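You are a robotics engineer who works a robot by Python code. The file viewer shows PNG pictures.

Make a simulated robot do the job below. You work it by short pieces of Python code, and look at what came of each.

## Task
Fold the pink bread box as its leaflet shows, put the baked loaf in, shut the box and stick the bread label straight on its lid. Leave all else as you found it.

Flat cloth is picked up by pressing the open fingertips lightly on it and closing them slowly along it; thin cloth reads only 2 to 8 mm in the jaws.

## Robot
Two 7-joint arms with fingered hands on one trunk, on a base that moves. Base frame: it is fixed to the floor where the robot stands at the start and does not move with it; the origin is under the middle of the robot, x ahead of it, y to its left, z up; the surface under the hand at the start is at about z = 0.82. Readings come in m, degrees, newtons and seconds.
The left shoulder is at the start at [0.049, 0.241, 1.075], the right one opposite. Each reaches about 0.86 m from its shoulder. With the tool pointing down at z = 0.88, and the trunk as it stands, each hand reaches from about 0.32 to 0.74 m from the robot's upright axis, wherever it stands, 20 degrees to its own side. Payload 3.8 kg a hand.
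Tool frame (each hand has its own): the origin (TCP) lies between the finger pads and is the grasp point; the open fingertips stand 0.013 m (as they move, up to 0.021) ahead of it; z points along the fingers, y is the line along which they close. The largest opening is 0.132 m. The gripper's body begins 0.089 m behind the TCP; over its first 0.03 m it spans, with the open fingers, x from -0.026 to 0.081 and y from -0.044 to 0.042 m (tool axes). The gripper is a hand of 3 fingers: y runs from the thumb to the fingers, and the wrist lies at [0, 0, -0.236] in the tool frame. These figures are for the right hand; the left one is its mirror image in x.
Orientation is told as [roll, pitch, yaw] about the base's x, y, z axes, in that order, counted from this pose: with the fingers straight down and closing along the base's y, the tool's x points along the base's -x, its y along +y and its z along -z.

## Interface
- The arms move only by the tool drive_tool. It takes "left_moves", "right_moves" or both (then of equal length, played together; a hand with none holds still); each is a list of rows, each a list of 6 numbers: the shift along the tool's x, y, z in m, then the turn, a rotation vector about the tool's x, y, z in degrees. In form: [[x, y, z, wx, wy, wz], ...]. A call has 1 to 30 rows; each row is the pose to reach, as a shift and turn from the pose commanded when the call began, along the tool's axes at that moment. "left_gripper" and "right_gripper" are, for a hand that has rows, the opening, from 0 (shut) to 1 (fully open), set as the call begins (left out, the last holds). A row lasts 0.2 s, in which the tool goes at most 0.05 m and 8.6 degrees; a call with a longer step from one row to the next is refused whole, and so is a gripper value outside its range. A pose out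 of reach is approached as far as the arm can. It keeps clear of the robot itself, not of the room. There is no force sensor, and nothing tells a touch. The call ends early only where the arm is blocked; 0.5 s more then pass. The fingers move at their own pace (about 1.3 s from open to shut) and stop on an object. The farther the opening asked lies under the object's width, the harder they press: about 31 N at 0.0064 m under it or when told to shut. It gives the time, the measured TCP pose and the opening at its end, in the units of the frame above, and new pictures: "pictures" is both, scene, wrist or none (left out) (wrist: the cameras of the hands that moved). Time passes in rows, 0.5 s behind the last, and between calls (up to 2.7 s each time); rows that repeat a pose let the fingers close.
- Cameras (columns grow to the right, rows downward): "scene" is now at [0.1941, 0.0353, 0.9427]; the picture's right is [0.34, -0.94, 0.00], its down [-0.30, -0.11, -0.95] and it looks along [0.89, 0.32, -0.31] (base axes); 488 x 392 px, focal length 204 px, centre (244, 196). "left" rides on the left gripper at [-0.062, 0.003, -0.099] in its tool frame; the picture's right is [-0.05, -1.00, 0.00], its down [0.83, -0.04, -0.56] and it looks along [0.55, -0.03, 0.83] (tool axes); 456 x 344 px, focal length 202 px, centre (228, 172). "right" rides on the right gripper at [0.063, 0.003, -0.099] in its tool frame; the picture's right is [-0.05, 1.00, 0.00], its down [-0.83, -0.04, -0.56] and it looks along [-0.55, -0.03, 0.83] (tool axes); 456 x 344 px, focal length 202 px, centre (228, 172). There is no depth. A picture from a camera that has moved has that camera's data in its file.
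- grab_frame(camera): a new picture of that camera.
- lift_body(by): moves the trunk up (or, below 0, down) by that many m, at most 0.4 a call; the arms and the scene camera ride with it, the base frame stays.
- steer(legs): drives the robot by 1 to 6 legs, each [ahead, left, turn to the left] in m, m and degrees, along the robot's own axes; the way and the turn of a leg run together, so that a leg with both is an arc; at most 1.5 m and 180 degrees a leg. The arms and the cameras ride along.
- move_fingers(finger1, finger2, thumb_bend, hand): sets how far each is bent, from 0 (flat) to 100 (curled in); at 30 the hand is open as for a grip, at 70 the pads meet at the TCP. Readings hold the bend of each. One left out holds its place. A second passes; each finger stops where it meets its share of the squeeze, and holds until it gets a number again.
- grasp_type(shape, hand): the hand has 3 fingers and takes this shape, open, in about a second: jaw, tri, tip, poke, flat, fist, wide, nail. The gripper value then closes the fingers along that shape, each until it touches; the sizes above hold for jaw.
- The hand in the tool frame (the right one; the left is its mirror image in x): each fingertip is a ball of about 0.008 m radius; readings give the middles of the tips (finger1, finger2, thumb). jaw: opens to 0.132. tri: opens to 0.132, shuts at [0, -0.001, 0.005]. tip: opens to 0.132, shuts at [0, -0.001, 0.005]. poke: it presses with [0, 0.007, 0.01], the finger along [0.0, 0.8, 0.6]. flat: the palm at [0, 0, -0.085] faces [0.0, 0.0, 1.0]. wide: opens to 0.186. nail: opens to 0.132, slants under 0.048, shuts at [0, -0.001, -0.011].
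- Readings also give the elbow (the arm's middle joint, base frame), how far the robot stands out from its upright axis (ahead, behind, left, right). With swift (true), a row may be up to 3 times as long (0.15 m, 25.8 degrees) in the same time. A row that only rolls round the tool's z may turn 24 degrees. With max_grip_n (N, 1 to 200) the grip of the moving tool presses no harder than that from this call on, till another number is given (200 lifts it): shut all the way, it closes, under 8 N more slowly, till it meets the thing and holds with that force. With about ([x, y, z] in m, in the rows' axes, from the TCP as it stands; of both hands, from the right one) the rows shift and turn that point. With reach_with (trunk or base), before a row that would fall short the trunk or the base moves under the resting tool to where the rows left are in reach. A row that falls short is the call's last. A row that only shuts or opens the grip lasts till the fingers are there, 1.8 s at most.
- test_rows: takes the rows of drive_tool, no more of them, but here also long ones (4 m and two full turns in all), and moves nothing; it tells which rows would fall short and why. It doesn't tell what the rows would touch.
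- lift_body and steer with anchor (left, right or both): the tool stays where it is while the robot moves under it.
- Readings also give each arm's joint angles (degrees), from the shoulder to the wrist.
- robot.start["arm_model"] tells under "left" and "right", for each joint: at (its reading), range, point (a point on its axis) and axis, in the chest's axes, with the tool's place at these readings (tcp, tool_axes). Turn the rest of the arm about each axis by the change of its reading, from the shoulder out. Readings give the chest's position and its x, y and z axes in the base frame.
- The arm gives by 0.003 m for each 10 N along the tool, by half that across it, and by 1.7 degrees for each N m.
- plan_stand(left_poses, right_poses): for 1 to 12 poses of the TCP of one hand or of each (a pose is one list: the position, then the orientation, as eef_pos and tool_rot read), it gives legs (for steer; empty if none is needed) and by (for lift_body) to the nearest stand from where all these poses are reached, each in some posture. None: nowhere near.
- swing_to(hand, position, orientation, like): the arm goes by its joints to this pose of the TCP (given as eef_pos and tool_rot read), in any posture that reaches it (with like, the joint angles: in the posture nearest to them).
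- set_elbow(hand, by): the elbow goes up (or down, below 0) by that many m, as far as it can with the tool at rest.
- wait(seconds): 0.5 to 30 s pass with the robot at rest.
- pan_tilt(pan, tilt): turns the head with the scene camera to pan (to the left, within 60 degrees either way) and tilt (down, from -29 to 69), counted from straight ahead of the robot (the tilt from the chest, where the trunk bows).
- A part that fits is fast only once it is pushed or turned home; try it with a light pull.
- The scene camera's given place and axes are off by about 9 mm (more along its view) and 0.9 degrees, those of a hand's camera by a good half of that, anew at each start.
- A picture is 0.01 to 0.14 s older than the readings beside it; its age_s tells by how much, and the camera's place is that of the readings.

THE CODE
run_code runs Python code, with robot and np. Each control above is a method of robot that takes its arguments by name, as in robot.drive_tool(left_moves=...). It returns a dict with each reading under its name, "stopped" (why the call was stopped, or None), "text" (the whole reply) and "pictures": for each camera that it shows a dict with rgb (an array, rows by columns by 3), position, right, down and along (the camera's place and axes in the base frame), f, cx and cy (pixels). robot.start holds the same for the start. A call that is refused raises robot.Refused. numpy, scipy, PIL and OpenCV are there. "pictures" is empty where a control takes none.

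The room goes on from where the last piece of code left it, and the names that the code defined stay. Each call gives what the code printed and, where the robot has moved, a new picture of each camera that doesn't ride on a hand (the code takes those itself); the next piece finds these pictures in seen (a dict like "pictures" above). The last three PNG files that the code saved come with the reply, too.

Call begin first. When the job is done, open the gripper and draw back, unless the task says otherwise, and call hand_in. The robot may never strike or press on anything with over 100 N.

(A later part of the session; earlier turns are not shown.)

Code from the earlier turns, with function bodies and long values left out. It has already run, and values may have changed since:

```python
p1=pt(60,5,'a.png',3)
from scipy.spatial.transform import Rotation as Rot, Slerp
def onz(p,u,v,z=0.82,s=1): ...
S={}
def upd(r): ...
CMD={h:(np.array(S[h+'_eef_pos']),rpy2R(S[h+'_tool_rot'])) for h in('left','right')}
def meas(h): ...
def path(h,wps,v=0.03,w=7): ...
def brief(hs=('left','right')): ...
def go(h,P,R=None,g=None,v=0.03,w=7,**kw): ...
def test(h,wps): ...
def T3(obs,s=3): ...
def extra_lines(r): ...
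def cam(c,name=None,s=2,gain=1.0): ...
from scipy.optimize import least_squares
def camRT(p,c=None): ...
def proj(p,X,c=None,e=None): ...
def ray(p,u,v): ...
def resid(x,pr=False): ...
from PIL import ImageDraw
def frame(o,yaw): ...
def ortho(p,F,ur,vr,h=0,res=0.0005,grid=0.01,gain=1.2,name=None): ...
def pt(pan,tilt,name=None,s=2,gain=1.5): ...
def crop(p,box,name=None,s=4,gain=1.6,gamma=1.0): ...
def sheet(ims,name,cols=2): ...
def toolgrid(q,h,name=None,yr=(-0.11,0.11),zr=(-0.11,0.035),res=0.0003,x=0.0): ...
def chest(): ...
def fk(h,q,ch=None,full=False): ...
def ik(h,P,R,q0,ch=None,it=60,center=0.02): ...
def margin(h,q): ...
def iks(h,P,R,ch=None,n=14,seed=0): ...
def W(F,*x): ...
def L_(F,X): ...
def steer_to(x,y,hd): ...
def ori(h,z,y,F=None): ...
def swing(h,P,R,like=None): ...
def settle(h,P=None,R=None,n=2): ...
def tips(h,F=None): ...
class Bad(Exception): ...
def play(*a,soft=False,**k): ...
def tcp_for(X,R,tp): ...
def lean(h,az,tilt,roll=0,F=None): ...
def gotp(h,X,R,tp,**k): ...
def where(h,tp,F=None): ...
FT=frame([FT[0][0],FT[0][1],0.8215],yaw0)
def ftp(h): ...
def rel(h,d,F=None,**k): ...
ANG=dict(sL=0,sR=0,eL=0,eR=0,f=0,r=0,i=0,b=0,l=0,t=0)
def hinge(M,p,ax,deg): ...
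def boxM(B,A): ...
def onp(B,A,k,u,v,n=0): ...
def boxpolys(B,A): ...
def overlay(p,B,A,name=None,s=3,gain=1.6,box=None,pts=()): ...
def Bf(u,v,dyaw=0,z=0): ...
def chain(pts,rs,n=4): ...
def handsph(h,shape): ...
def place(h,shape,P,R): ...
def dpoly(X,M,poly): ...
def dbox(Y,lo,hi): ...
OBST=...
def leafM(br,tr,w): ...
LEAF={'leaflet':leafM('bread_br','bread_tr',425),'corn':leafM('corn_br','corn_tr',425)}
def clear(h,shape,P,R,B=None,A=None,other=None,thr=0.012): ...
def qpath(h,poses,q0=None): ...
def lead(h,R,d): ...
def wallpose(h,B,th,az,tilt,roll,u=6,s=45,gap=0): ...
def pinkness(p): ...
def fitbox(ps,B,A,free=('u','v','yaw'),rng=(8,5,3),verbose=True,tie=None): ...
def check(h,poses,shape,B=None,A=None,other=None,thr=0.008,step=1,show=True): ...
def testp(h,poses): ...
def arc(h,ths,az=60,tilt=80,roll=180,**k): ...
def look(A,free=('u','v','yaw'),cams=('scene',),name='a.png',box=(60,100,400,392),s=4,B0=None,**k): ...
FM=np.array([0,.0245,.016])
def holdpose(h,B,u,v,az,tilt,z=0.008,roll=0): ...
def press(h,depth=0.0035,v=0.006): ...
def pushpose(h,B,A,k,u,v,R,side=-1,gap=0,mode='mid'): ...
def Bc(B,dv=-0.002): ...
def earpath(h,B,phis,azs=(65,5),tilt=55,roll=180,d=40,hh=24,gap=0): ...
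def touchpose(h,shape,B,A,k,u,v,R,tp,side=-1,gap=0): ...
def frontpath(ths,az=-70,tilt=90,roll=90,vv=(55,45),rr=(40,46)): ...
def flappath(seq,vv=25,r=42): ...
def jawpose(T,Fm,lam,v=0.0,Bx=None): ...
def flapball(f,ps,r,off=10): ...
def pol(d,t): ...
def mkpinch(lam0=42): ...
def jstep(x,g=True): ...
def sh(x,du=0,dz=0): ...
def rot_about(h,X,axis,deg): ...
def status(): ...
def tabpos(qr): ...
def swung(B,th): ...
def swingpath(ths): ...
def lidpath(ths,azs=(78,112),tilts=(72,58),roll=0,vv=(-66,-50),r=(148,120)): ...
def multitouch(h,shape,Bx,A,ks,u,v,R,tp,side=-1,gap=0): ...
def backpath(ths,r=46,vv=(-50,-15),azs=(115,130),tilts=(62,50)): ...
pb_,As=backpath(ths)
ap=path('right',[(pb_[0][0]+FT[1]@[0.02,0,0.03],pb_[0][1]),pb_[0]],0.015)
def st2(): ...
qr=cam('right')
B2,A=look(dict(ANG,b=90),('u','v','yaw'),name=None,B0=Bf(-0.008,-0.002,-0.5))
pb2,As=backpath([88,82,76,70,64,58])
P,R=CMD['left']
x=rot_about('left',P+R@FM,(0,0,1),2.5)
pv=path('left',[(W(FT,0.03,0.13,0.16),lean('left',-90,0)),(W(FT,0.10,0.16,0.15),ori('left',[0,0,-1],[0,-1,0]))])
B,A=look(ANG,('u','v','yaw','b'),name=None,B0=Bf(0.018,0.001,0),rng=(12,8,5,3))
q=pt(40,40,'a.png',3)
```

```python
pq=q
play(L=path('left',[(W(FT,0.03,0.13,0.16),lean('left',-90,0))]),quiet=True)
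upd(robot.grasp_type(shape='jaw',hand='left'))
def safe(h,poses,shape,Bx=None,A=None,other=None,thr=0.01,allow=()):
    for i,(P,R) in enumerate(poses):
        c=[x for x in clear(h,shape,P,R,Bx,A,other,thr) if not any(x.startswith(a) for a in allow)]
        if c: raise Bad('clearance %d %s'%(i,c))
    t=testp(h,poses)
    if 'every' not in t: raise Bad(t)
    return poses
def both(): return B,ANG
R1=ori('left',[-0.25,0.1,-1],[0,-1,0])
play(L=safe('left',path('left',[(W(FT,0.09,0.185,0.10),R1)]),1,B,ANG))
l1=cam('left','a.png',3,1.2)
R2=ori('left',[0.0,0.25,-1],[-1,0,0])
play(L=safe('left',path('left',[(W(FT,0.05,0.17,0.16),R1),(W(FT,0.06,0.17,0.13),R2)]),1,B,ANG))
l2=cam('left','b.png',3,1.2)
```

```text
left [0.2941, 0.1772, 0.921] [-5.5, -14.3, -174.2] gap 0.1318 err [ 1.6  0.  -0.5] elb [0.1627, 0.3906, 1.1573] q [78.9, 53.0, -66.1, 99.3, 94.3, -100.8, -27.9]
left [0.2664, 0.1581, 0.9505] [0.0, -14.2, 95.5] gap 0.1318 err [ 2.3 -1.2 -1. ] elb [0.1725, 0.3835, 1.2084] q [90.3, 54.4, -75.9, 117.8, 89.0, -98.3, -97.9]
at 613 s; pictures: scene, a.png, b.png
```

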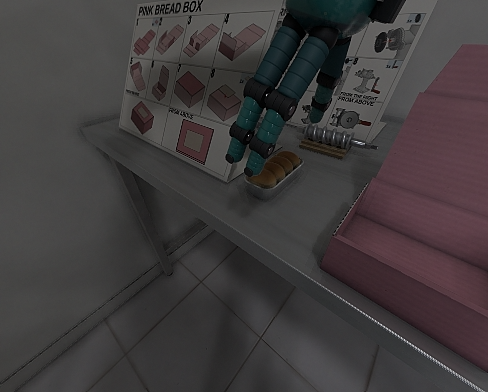

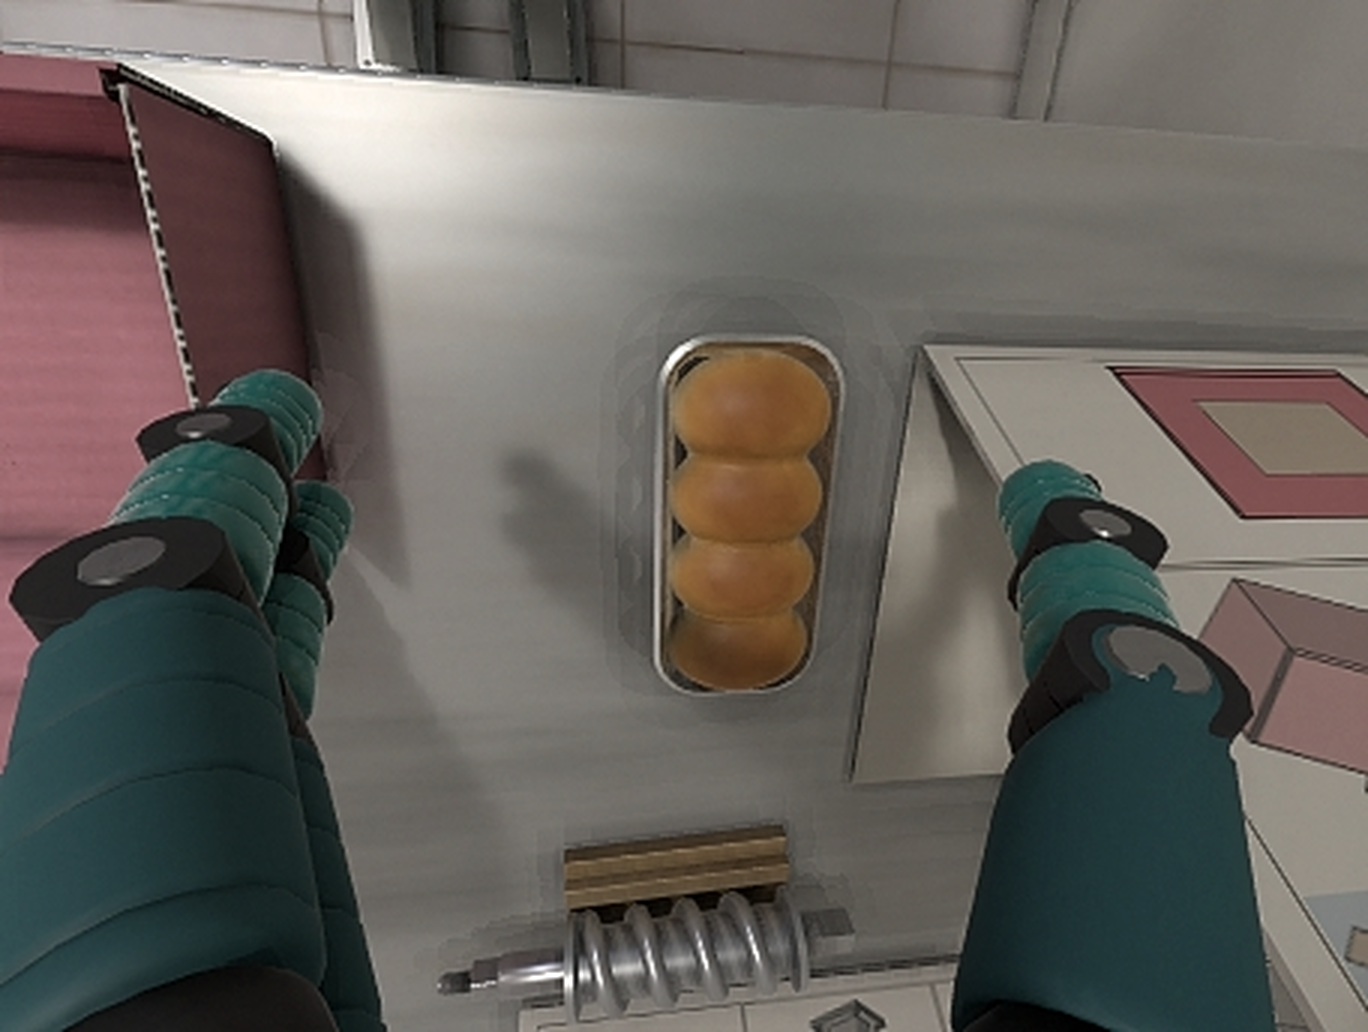

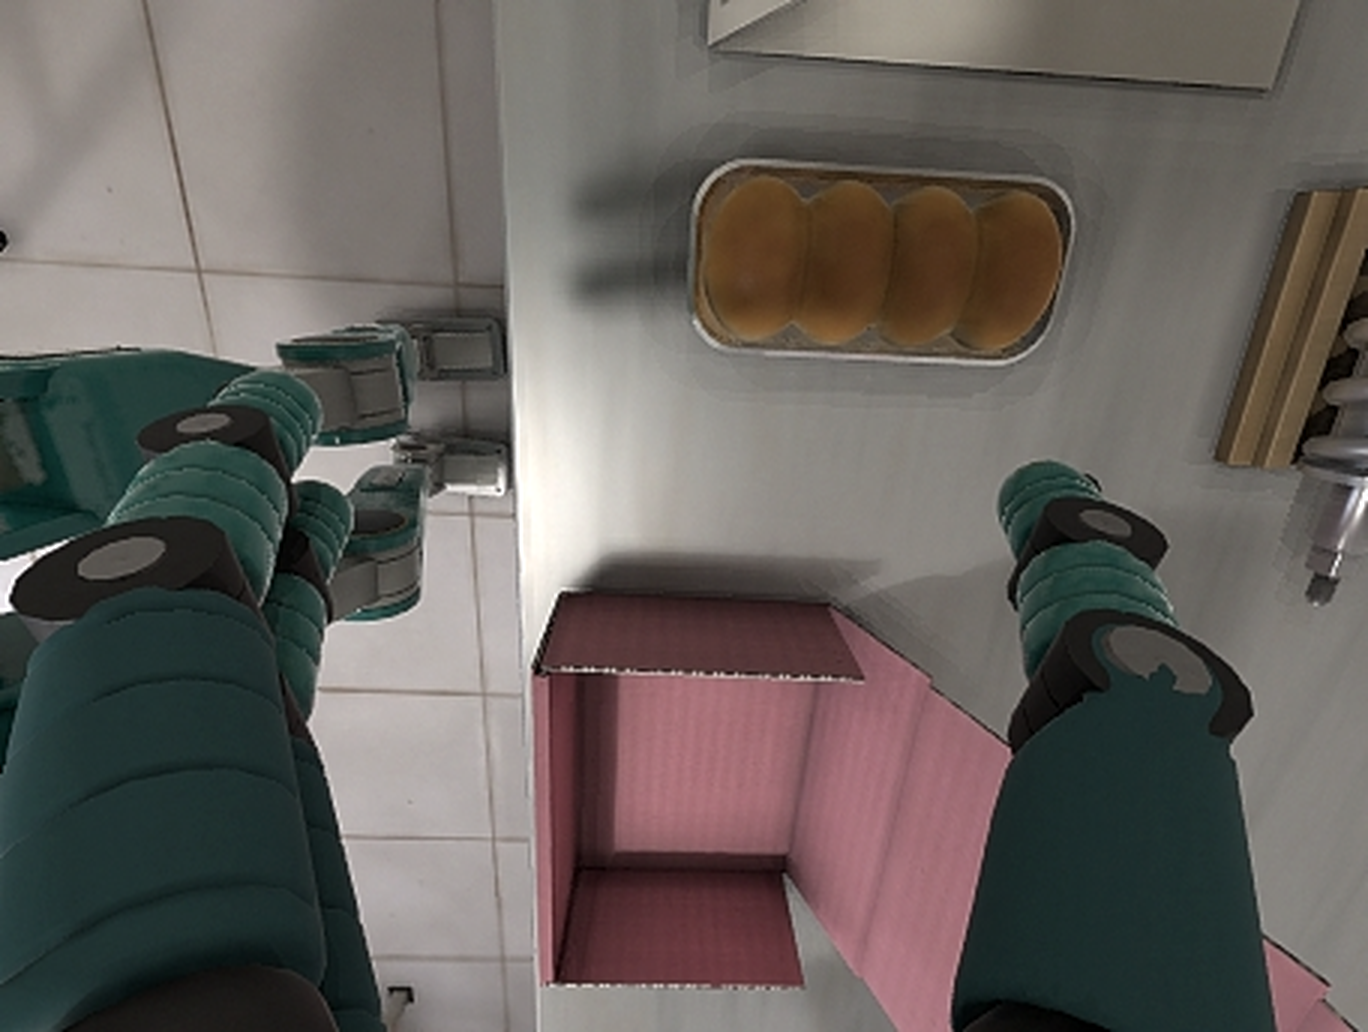

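```python
def rrect(cu,cv,z,Lx,Wy,r,yaw,n=10):
    o=[]
    for k,(sx,sy) in enumerate(((1,1),(-1,1),(-1,-1),(1,-1))):
        for a in np.linspace(0,90,n)+90*k: o.append([sx*(Lx/2-r)+r*np.cos(np.radians(a)),sy*(Wy/2-r)+r*np.sin(np.radians(a)),0])
    o=np.array(o)@Rot.from_euler('z',yaw,degrees=True).as_matrix().T+[cu,cv,z]
    return FT[0]+o/1000@FT[1].T
pts=[(l1,[(660,400),(656,500),(654,620),(668,683),(730,697),(790,686),(816,640),(830,520),(845,395),(825,348),(760,333),(690,339)]),
(l2,[(690,230),(688,290),(715,348),(800,357),(900,362),(990,366),(1040,345),(1068,270),(1077,215),(1030,174),(900,165),(760,158),(712,172)]),
(pq,[(733,535),(745,552),(790,569),(825,563),(870,527),(909,488)])]
def sd(P,x):
    Y=(L_(FT,P)*1000-x[:3])@Rot.from_euler('z',x[6],degrees=True).as_matrix(); q=np.abs(Y[:2])-[x[3]/2-x[5],x[4]/2-x[5]]
    return np.linalg.norm(np.maximum(q,0))+min(q.max(),0)-x[5]
f=lambda x:[sd(onz(p,u,v,0.8215+x[2]/1000,3),x) for p,l in pts for u,v in l]
so=least_squares(f,[130,215,30,120,52,15,0]); TIN=so.x; print(TIN,np.round(so.fun,1))
ims=[]
for p,box in((l1,(190,90,310,250)),(l2,(210,30,380,140)),(pq,(230,140,320,210)),(p1,(195,250,320,365))):
    s=5 if p is not pq else 8
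    im=crop(p,box,s=s,gain=1.6 if p['cam']=='scene' else 1.2); d=ImageDraw.Draw(im)
    for X in (rrect(*TIN),rrect(TIN[0],TIN[1],-1.5,TIN[3]-14,TIN[4]-14,10,TIN[6])):
        qq=(proj(p,X)-box[:2])*s; d.line([tuple(x) for x in np.r_[qq,qq[:1]]],fill=(255,255,0))
    for z in(40,45,50):
        qq=(proj(p,[W(FT,(TIN[0]+du)/1000,TIN[1]/1000,z/1000) for du in(-40,40)])-box[:2])*s; d.line([tuple(x) for x in qq],fill=(0,255,255))
    ims.append(im)
sheet(ims,'a.png')
```

```text
[125.4663 216.1365  27.7446 125.3072  57.2224  19.1248   0.2814] [-0.   0.8  1.   0.8  1.2  0.7 -1.  -0.9 -0.7 -1.7 -1.4 -0.2 -0.1 -0.4  0.9  0.5  0.6  0.6 -0.2 -1.1 -0.3  0.4  0.8  0.5  0.8  1.3  1.9  0.1 -1.5 -0.6 -2.8]
at 613 s; pictures: a.png
```

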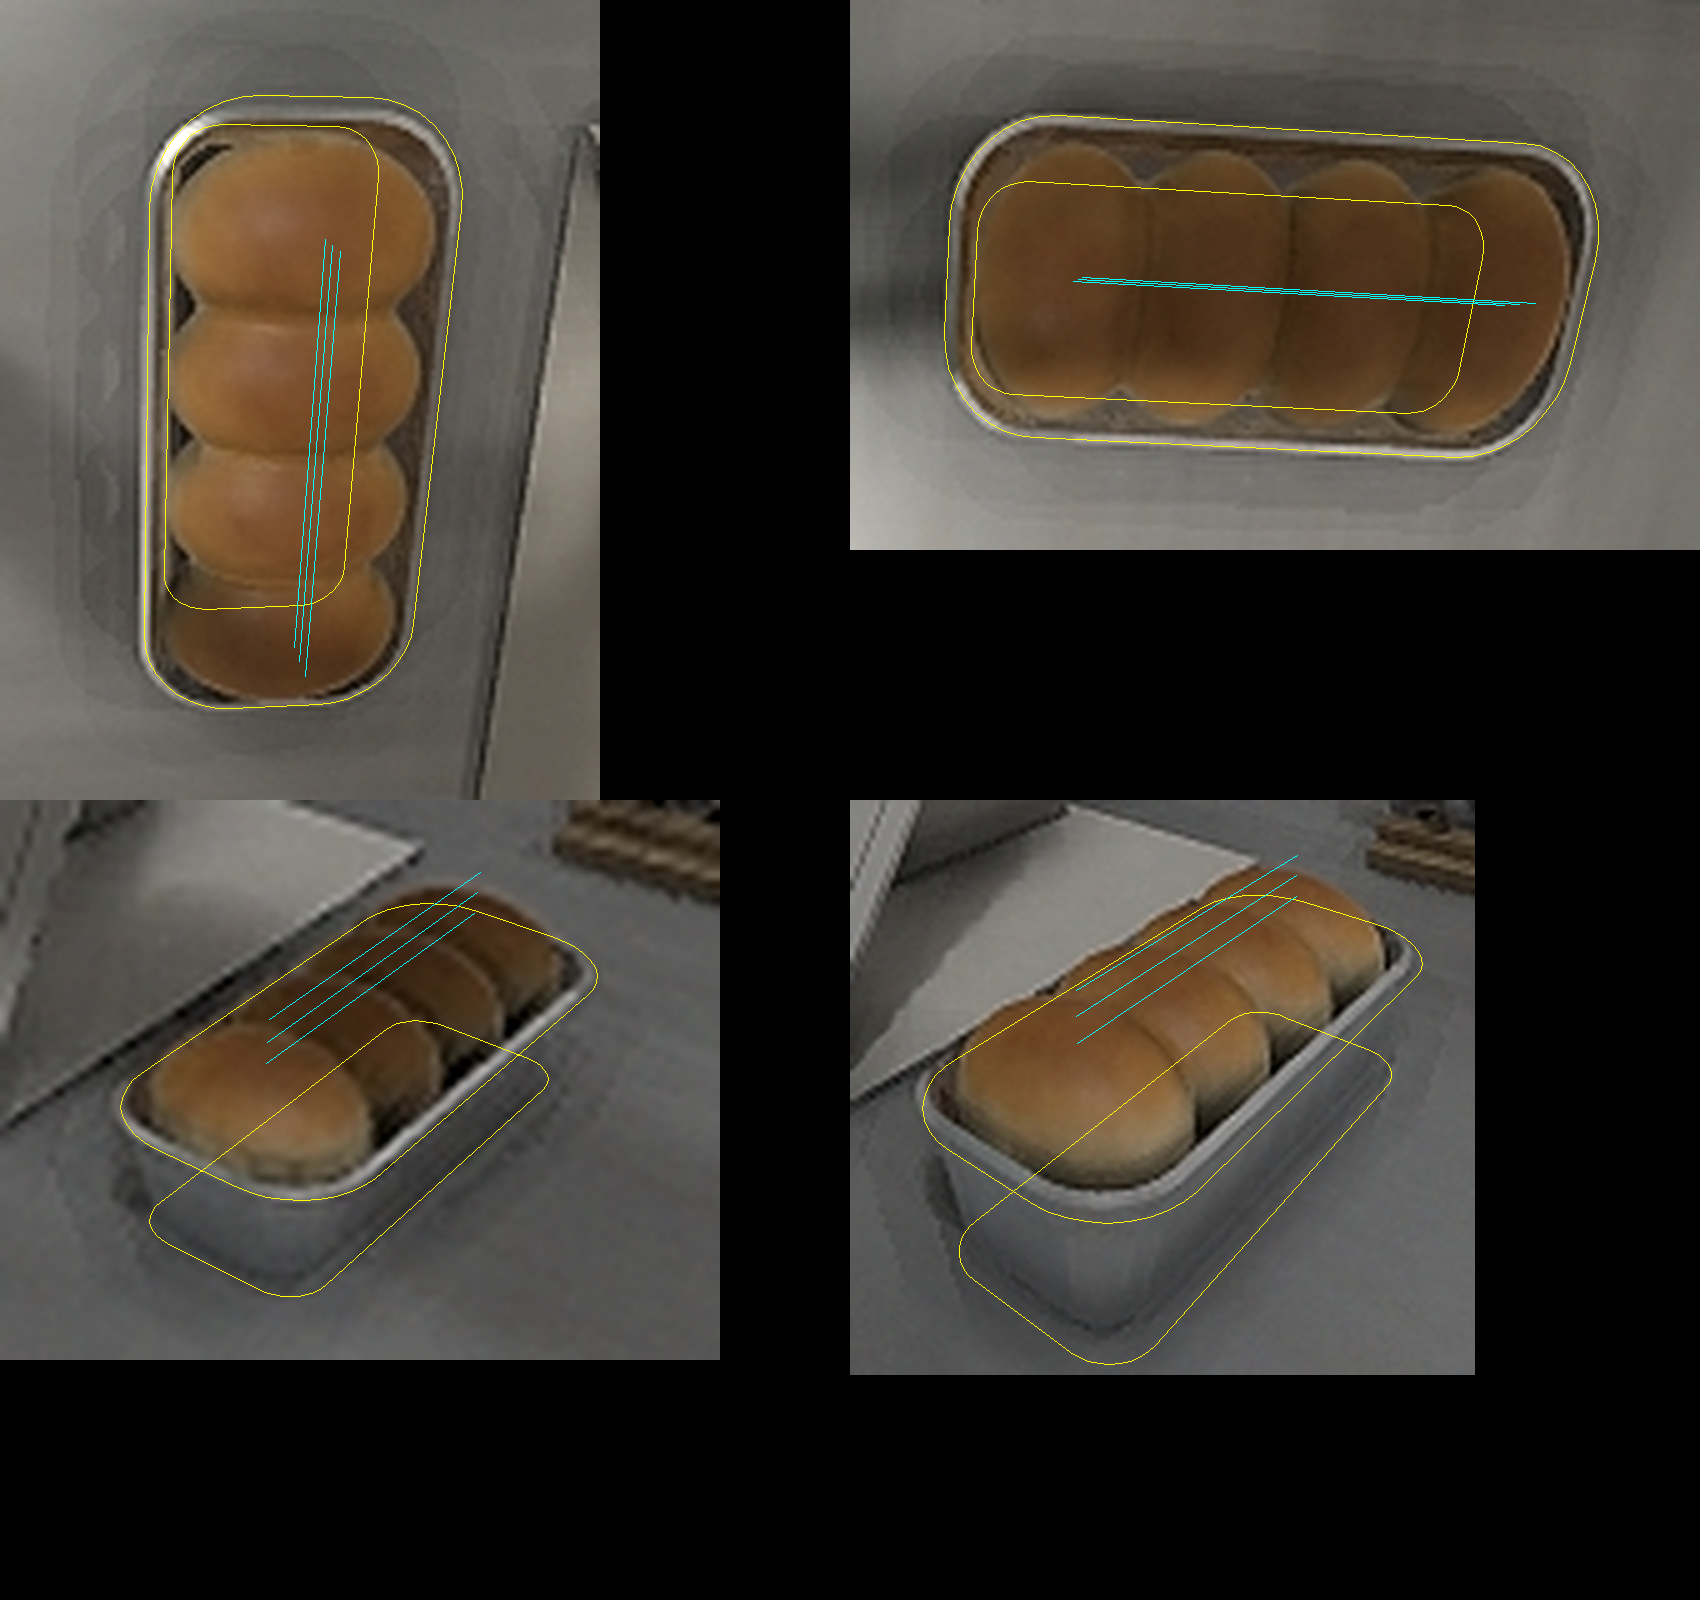

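```python
OBST['loaf']=((0.063,0.188,0),(0.188,0.245,0.030))
Rg=ori('left',[0,0,-1],[0,-1,0])
Pg=W(FT,0.152,0.216,0.040+0.0045)
pa=path('left',[(W(FT,0.06,0.17,0.15),Rg),(W(FT,0.15,0.185,0.12),Rg),(W(FT,0.155,0.205,0.07),Rg),(Pg+[0,0,0.02],Rg)])
play(L=[CMD['left']]*3,lg=0.40,quiet=True)
check('left',pa+[(Pg,Rg)],0.40,B,ANG,None,thr=0.02)
```

```text
18 ['leaflet/thp 18']
   19 ['leaflet/thp 10']
   20 ['loaf/f1tip 4', 'leaflet/thp 17']
left n 21 ik err 0.0000 ang 0.0 margin 22 end q [ 83.  60. -82.  98.  88. -75. -34.]
at 616 s; pictures: scene
```

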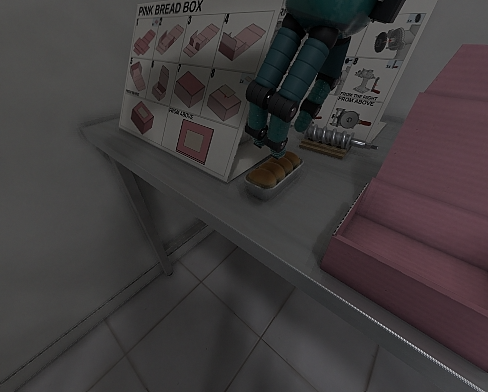

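```python
import inspect
ps=cam('scene','a.png',s=2,gain=1.4)
pl=cam('left','b.png',s=2,gain=1.2)
pr=cam('right','c.png',s=2,gain=1.2)
for h in ['left','right']:
    P,R=meas(h); print(h,L_(FT,P).round(4)); print((FT[1].T@R).round(2))
print(len(pa), L_(FT,pa[0][0]), L_(FT,pa[-1][0]))
print(L_(FT,Pg)); print(TIN, LEAF)
```

```text
left [0.0621 0.1686 0.1292]
[[ 0.   -1.   -0.  ]
 [-0.97 -0.    0.24]
 [-0.24  0.   -0.97]]
right [ 0.0833 -0.2218  0.1712]
[[-0.98 -0.16 -0.08]
 [-0.18  0.89  0.42]
 [-0.    0.42 -0.91]]
20 [0.06   0.17   0.1315] [0.152  0.216  0.0645]
[0.152  0.216  0.0445]
[125.4663 216.1365  27.7446 125.3072  57.2224  19.1248   0.2814] {'leaflet': (array([[ 0.4921, -0.0985, -0.865 ,  0.2627],
       [ 0.0508,  0.9951, -0.0844,  0.2723],
       [ 0.8691, -0.0024,  0.4947,  0.8237],
       [ 0.    ,  0.    ,  0.    ,  1.    ]]), [(0, 0), (np.float64(299.81662679302974), 0), (np.float64(299.81662679302974), 425), (0, 425)]), 'corn': (array([[ 0.4935, -0.0964, -0.8644,  0.5924],
       [ 0.0468,  0.9953, -0.0843,  0.1509],
       [ 0.8685,  0.0011,  0.4957,  0.8218],
       [ 0.    ,  0.    ,  0.    ,  1.    ]]), [(0, 0), (np.float64(301.331922366213), 0), (np.float64(301.331922366213), 425), (0, 425)])}
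at 616 s; pictures: a.png, b.png, c.png
```

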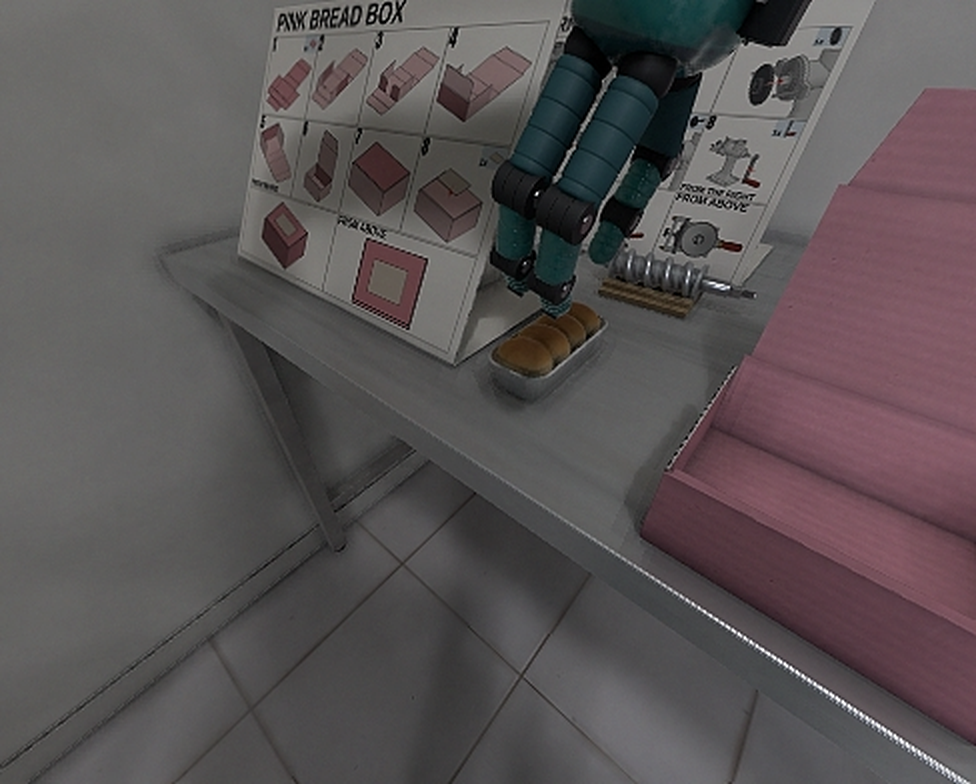

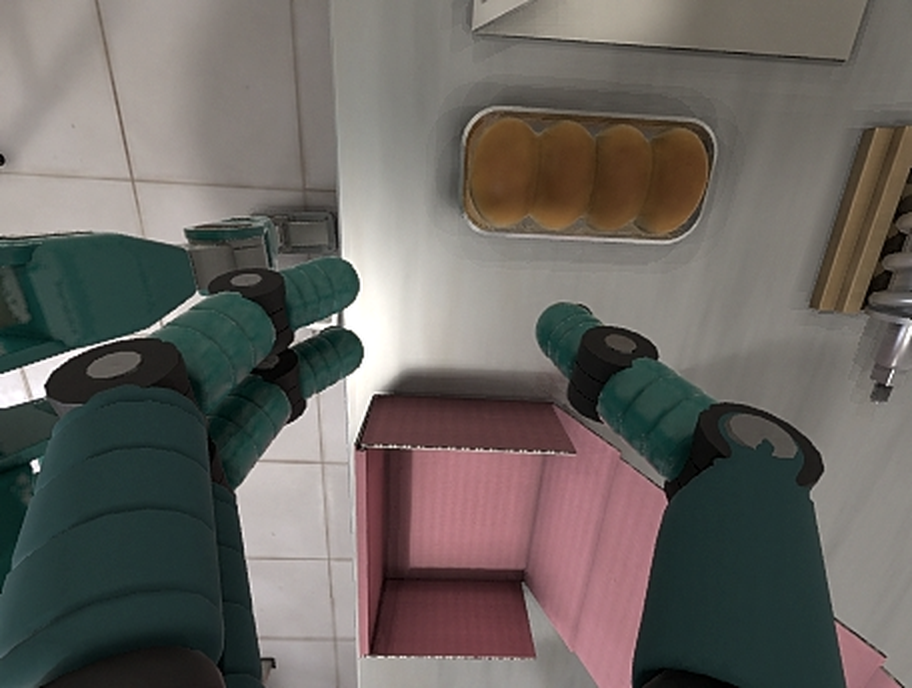

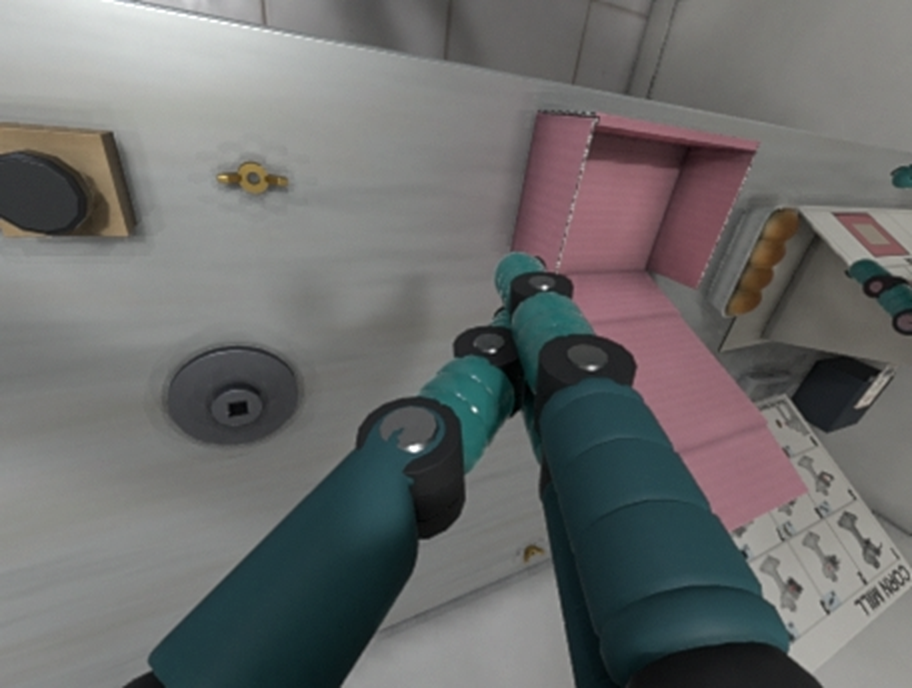

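```python
safe('left',pa,0.40,B,ANG,thr=0.008)
play(L=pa,lg=0.40)
settle('left')
print(tips('left',FT))
ps=cam('scene',None); pl=cam('left','b.png',s=2,gain=1.2)
crop(ps,(200,100,360,230),'a.png',s=6,gain=1.6)
```

```text
left [0.3505, 0.2154, 0.8826] [0.1, -0.1, -174.2] gap 0.0525 err [-0.7  1.4 -3.4] elb [0.1379, 0.4228, 1.1707] q [78.5, 60.4, -73.6, 99.2, 86.0, -80.7, -34.4]
[[0.1421 0.1817 0.0595]
 [0.1664 0.182  0.0598]
 [0.1543 0.2506 0.0612]]
at 622 s; pictures: scene, b.png, a.png
```

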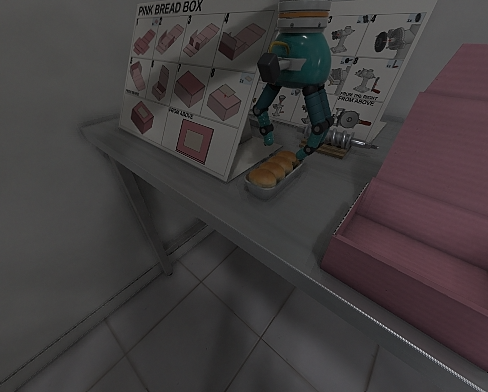

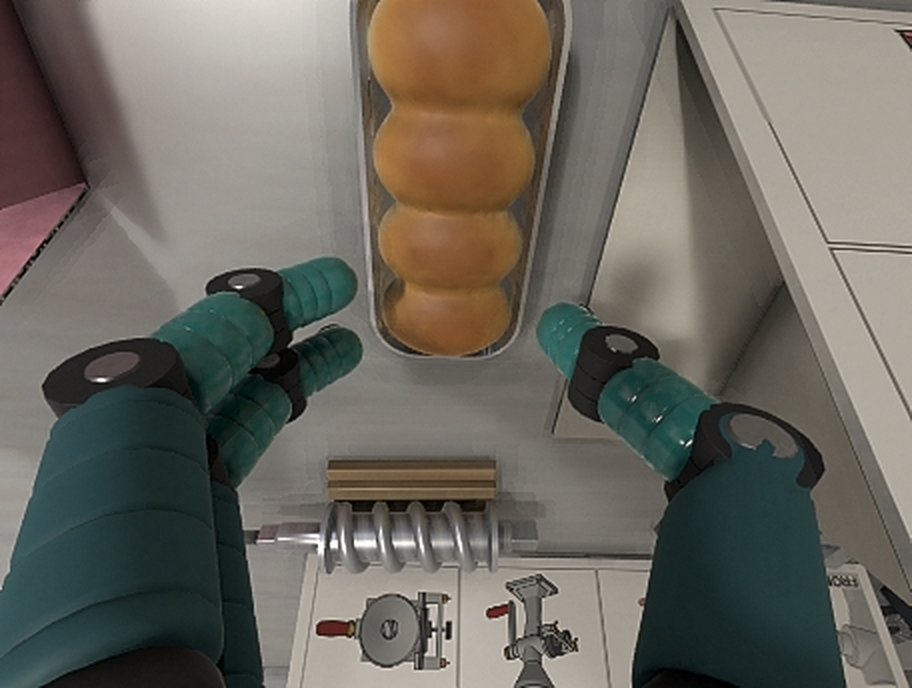

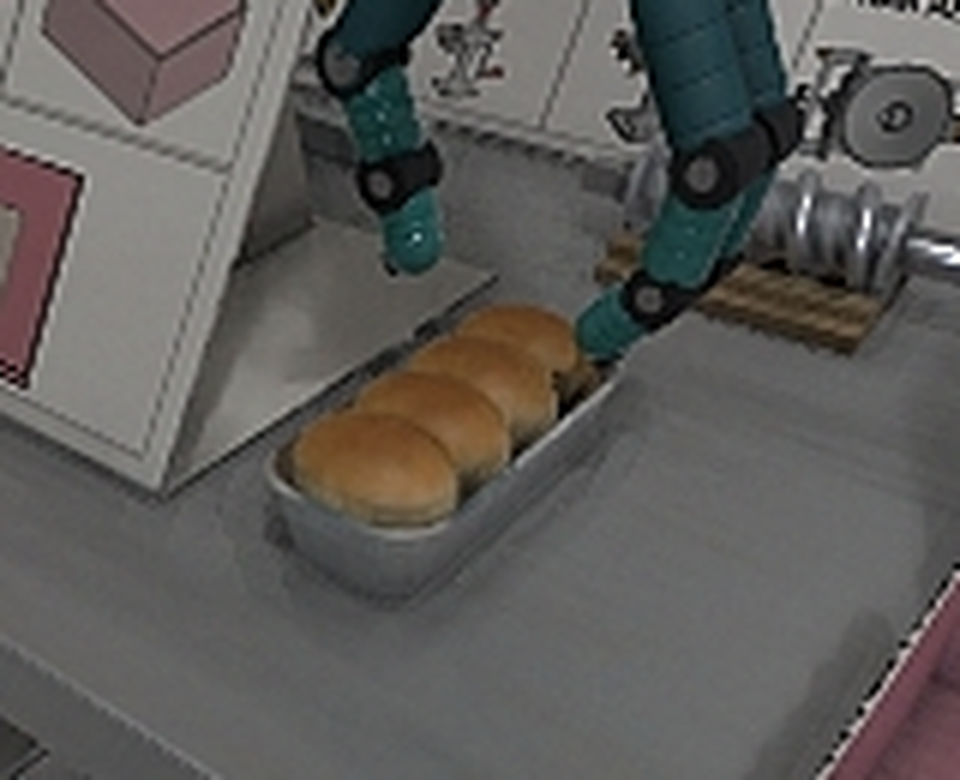

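```python
P0=W(FT,0.150,0.216,0.0445)
go('left',P0,Rg,v=0.008); settle('left')
print(tips('left',FT))
play(L=[(P0,Rg)]*6,lg=0.1,max_grip_n=5)
print(tips('left',FT), S['left_finger_gap'])
ps=cam('scene',None); pl=cam('left','b.png',s=2,gain=1.2)
crop(ps,(200,100,360,230),'a.png',s=6,gain=1.6)
```

```text
left [0.3516, 0.213, 0.8685] [0.0, 0.0, -174.2] gap 0.0525 err [ 2.4 -0.8  2.5] elb [0.1427, 0.418, 1.1639] q [78.3, 59.7, -75.4, 98.9, 85.0, -78.7, -33.8]
[[0.1387 0.1818 0.0385]
 [0.163  0.1822 0.0388]
 [0.1509 0.2507 0.0402]]
left [0.3498, 0.2145, 0.8658] [0.0, 0.1, -174.1] gap 0.0343 err [ 0.6  0.7 -0.2] elb [0.1439, 0.4222, 1.1618] q [78.0, 59.9, -75.4, 99.0, 84.9, -78.6, -33.9]
[[0.1386 0.1891 0.0386]
 [0.1632 0.1898 0.0381]
 [0.1511 0.2435 0.0401]] 0.0343
at 627 s; pictures: scene, b.png, a.png
```

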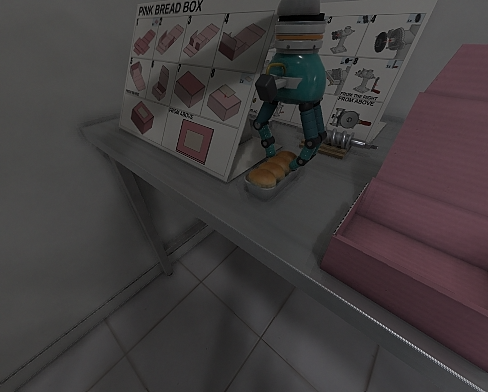

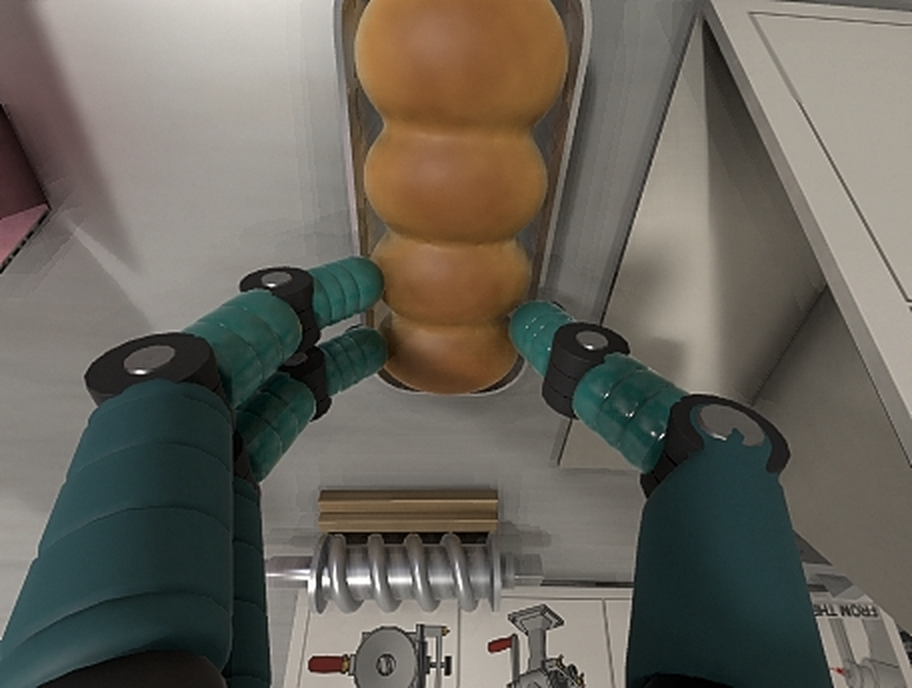

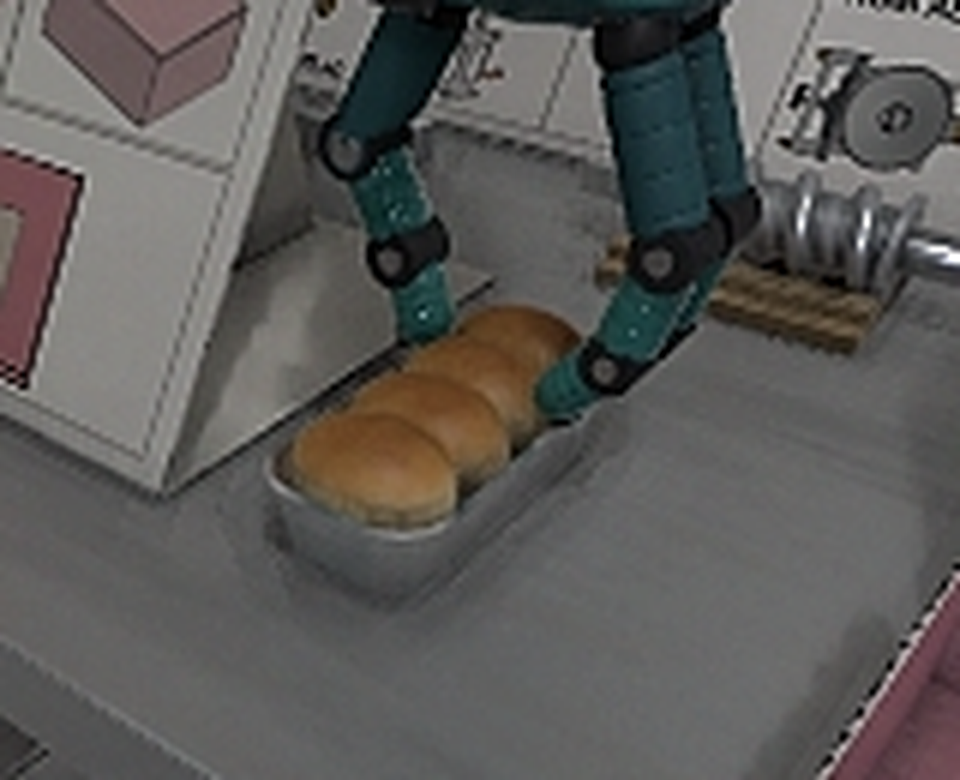

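```python
ps0=ps; pl0=pl
go('left',P0+np.array([0,0,0.010]),Rg,v=0.003)
print(tips('left',FT), S['left_finger_gap'])
ps=cam('scene',None); pl=cam('left','b.png',s=2,gain=1.2)
crop(ps,(200,100,360,230),'a.png',s=6,gain=1.6)
```

```text
left [0.3512, 0.213, 0.8748] [0.0, 0.0, -174.1] gap 0.0237 err [ 2.  -0.8 -1.2] elb [0.1392, 0.4204, 1.1691] q [78.7, 60.0, -74.9, 99.0, 85.6, -79.4, -33.9]
[[0.1398 0.196  0.048 ]
 [0.1649 0.1978 0.0496]
 [0.1517 0.2327 0.0499]] 0.0237
at 628 s; pictures: scene, b.png, a.png
```

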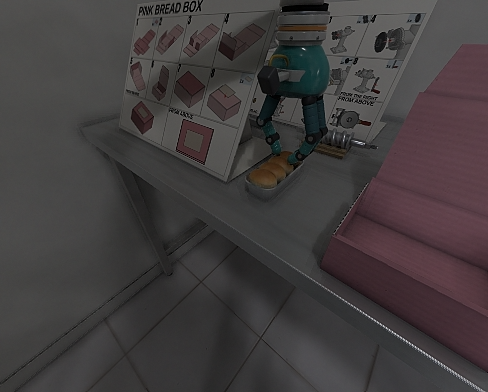

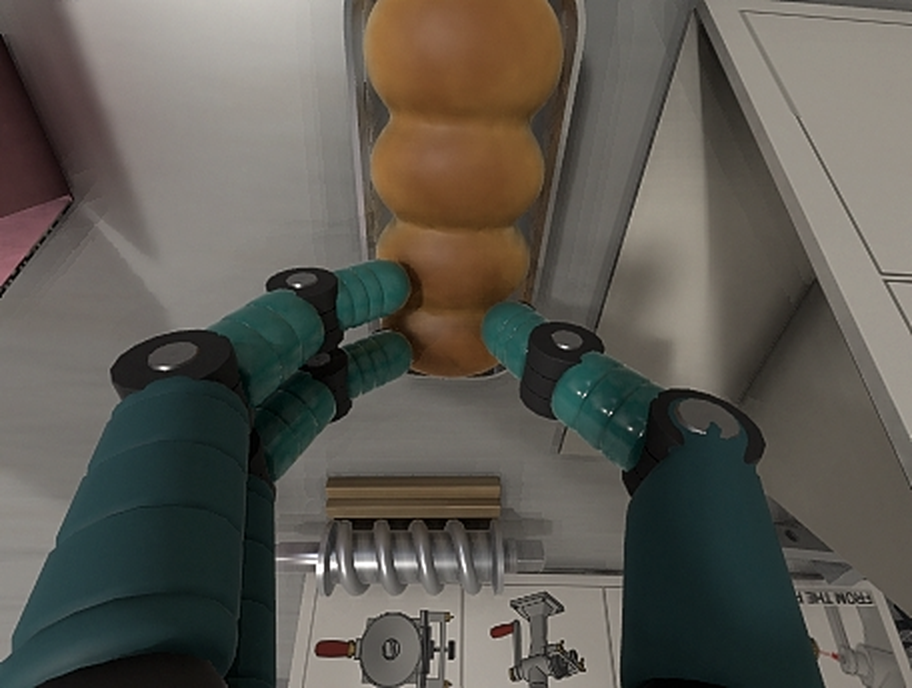

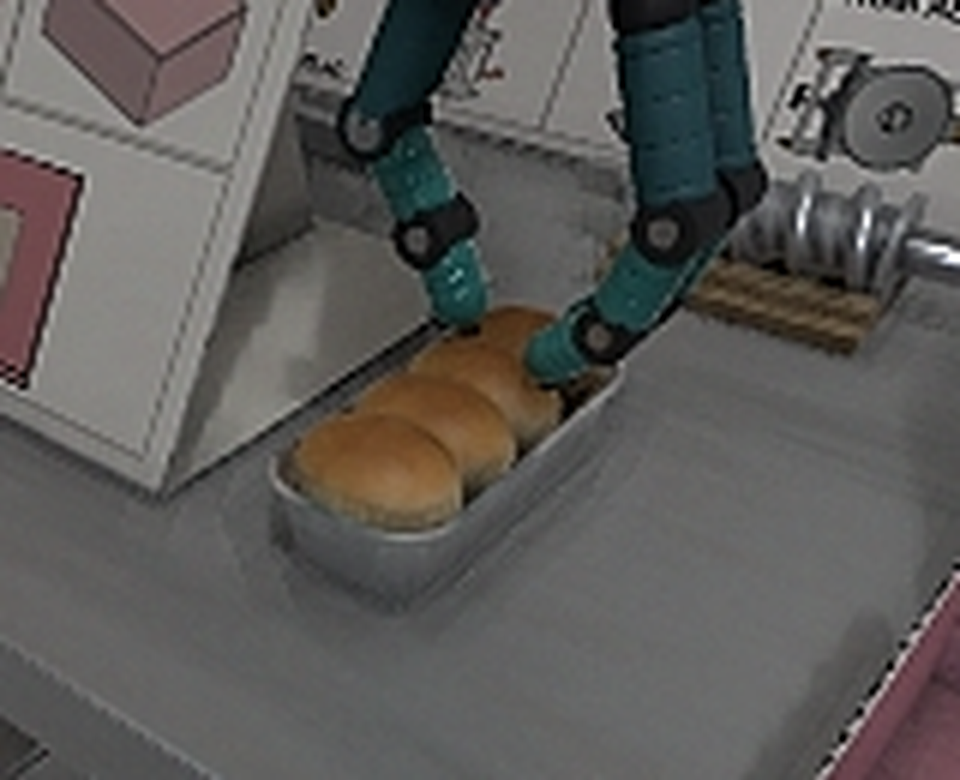

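```python
play(L=[(P0+np.array([0,0,0.012]),Rg)]*3,lg=0.40,max_grip_n=15)
for u in [0.135,0.14,0.145,0.15,0.155]:
  for tilt in [0,8,15]:
    t=np.radians(tilt)
    R=ori('left',[0,np.sin(t),-np.cos(t)],[0,-np.cos(t),-np.sin(t)])
    out=[]
    for z in [0.024,0.04,0.06]:
        out.append(clear('left',0.50,W(FT,u,0.215,z),R,B,ANG,thr=0.02))
    print(u,tilt,out)
```

```text
left [0.3508, 0.2128, 0.8767] [0.0, 0.1, -174.1] gap 0.0516 err [ 1.6 -1.  -1.3] elb [0.1373, 0.4168, 1.165] q [78.9, 60.1, -74.8, 99.3, 85.6, -79.6, -33.7]
0.135 0 [['table/f1tip 13', 'loaf/thtip 5', 'leaflet/thp 13'], ['loaf/thtip 6', 'leaflet/thp 6'], ['leaflet/thp 0']]
0.135 8 [['table/f1tip 7', 'loaf/thtip 5', 'leaflet/thp 14'], ['loaf/f1tip 5', 'leaflet/thp 9'], ['loaf/f1tip 15', 'leaflet/thp 7']]
0.135 15 [['table/f1tip 2', 'loaf/f1tip 3', 'leaflet/thp 18'], ['table/f1tip 18', 'loaf/f1tip 3', 'leaflet/thp 15'], ['loaf/f1tip 10', 'leaflet/thp 14']]
0.14 0 [['table/f1tip 13', 'loaf/thtip 5', 'leaflet/thp 16'], ['loaf/thtip 6', 'leaflet/thp 10'], ['leaflet/thp 2']]
0.14 8 [['table/f1tip 7', 'loaf/thtip 5', 'leaflet/thp 17'], ['loaf/f1tip 5', 'leaflet/thp 12'], ['loaf/f1tip 15', 'leaflet/thp 7']]
0.14 15 [['table/f1tip 2', 'loaf/f1tip 3'], ['table/f1tip 18', 'loaf/f1tip 3', 'leaflet/thp 16'], ['loaf/f1tip 10', 'leaflet/thp 14']]
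0.145 0 [['table/f1tip 13', 'loaf/thtip 5', 'leaflet/thp 19'], ['loaf/thtip 6', 'leaflet/thp 13'], ['leaflet/thp 5']]
0.145 8 [['table/f1tip 7', 'loaf/thtip 5'], ['loaf/f1tip 5', 'leaflet/thp 15'], ['loaf/f1tip 15', 'leaflet/thp 9']]
0.145 15 [['table/f1tip 2', 'loaf/f1tip 3'], ['table/f1tip 18', 'loaf/f1tip 3', 'leaflet/thp 18'], ['loaf/f1tip 10', 'leaflet/thp 15']]
0.15 0 [['table/f1tip 13', 'loaf/thtip 5'], ['loaf/thtip 6', 'leaflet/thp 16'], ['leaflet/thp 9']]
0.15 8 [['table/f1tip 7', 'loaf/thtip 5'], ['loaf/f2tip 5', 'leaflet/thp 18'], ['loaf/f2tip 15', 'leaflet/thp 11']]
0.15 15 [['table/f1tip 2', 'loaf/f1tip 3'], ['table/f1tip 18', 'loaf/f1tip 3'], ['loaf/f1tip 10', 'leaflet/thp 16']]
0.155 0 [['table/f1tip 13', 'loaf/thtip 5'], ['loaf/thtip 6', 'leaflet/thp 20'], ['leaflet/thp 12']]
0.155 8 [['table/f1tip 7', 'loaf/thtip 5'], ['loaf/f1tip 5'], ['loaf/f1tip 15', 'leaflet/thp 14']]
0.155 15 [['table/f1tip 2', 'loaf/f2tip 3'], ['table/f1tip 18', 'loaf/f2tip 3'], ['loaf/f2tip 10', 'leaflet/thp 18']]
at 629 s; pictures: scene
```

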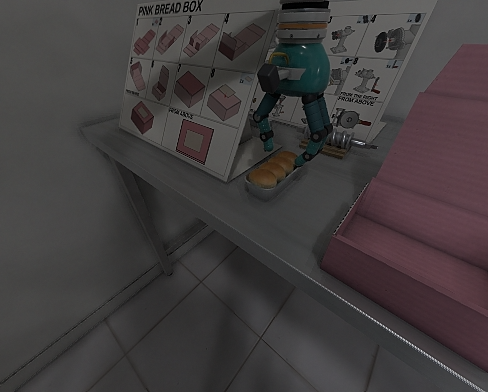

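```python
go('left',W(FT,0.152,0.2145,0.054),Rg,g=0.50,v=0.006); settle('left')
print(tips('left',FT))
pp=path('left',[(W(FT,0.148,0.2145,0.038),Rg),(W(FT,0.138,0.2145,0.0235),Rg)],v=0.007)
play(L=pp); settle('left')
print(tips('left',FT))
ps=cam('scene',None); pl=cam('left','b.png',s=2,gain=1.2)
crop(ps,(200,100,360,230),'a.png',s=6,gain=1.6)
```

```text
left [0.3533, 0.2106, 0.874] [0.0, 0.1, -174.1] gap 0.065 err [ 1.9 -1.9 -1.5] elb [0.1427, 0.4181, 1.1699] q [78.8, 59.7, -74.9, 98.9, 85.5, -79.5, -33.7]
[[0.1422 0.1741 0.0491]
 [0.1657 0.1729 0.0491]
 [0.153  0.2562 0.0512]]
left [0.3378, 0.2106, 0.845] [-0.4, -0.3, -174.1] gap 0.0654 err [ 0.4 -0.6  0. ] elb [0.1409, 0.4179, 1.1524] q [75.9, 59.0, -76.1, 100.1, 82.5, -77.5, -32.1]
[[0.1256 0.1749 0.0187]
 [0.1491 0.1735 0.0189]
 [0.1371 0.2569 0.0203]]
at 636 s; pictures: scene, b.png, a.png
```

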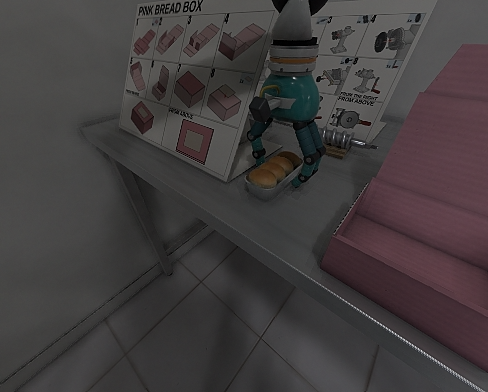

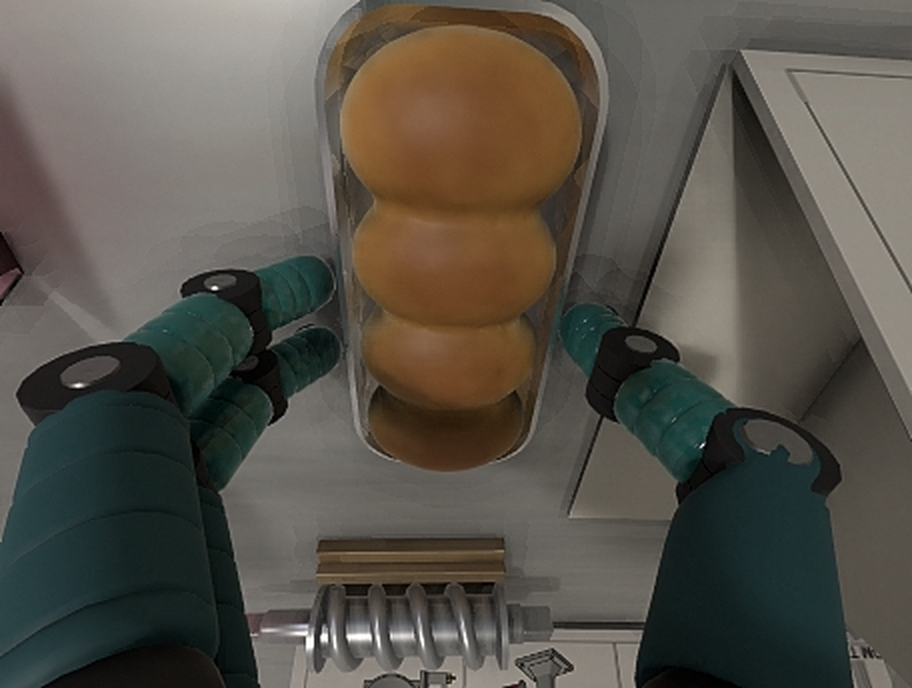

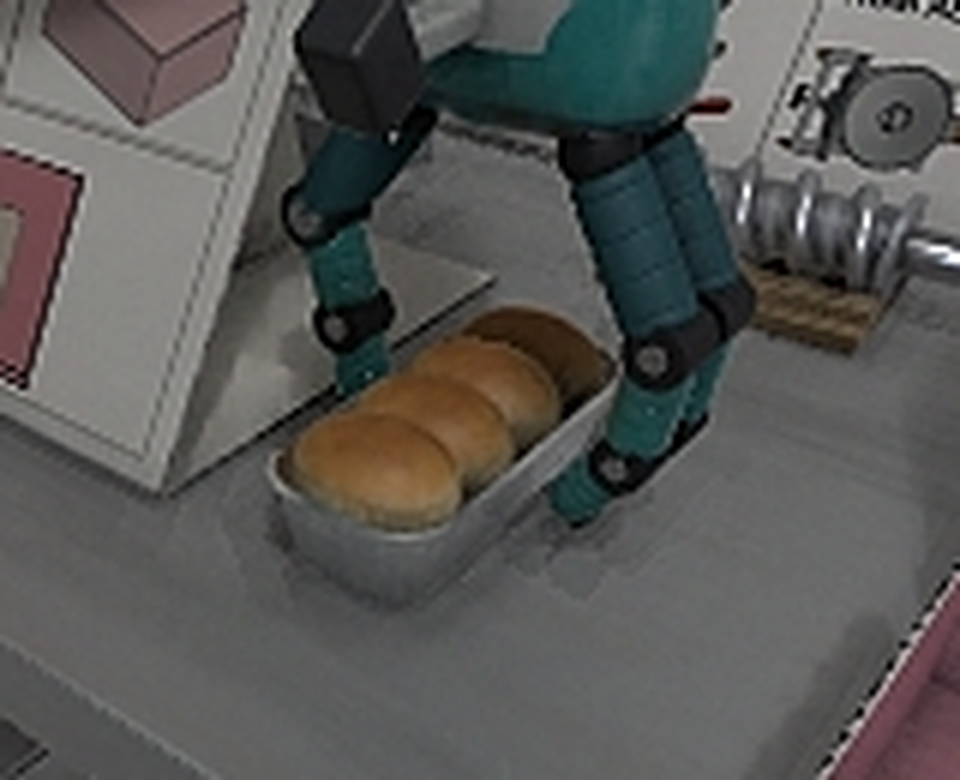

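```python
Pc=W(FT,0.138,0.2145,0.0235)
play(L=[(Pc,Rg)]*6,lg=0.2,max_grip_n=10)
print(tips('left',FT), S['left_finger_gap'])
pl0=cam('left',None)
pp=path('left',[(W(FT,0.138,0.212,0.032),Rg),(W(FT,0.138,0.195,0.045),Rg)],v=0.006)
play(L=pp)
print(tips('left',FT), S['left_finger_gap'])
ps=cam('scene',None); pl1=cam('left','b.png',s=2,gain=1.2)
crop(ps,(200,100,360,230),'a.png',s=6,gain=1.6)
```

```text
left [0.3362, 0.2115, 0.845] [0.0, 0.0, -174.6] gap 0.0473 err [-1.2  0.3  0. ] elb [0.1324, 0.4204, 1.1514] q [75.5, 59.8, -75.9, 101.1, 82.2, -76.9, -32.4]
[[0.1251 0.1831 0.0184]
 [0.1487 0.183  0.0186]
 [0.1377 0.2465 0.0197]] 0.0473
left [0.3389, 0.1932, 0.8664] [0.0, 0.1, -174.5] gap 0.0438 err [-0.4  1.4 -0.1] elb [0.1452, 0.4142, 1.1597] q [77.9, 58.2, -74.8, 101.7, 83.7, -79.6, -30.1]
[[0.1257 0.1662 0.0396]
 [0.1501 0.1674 0.0401]
 [0.138  0.2269 0.0408]] 0.0438
at 639 s; pictures: scene, b.png, a.png
```

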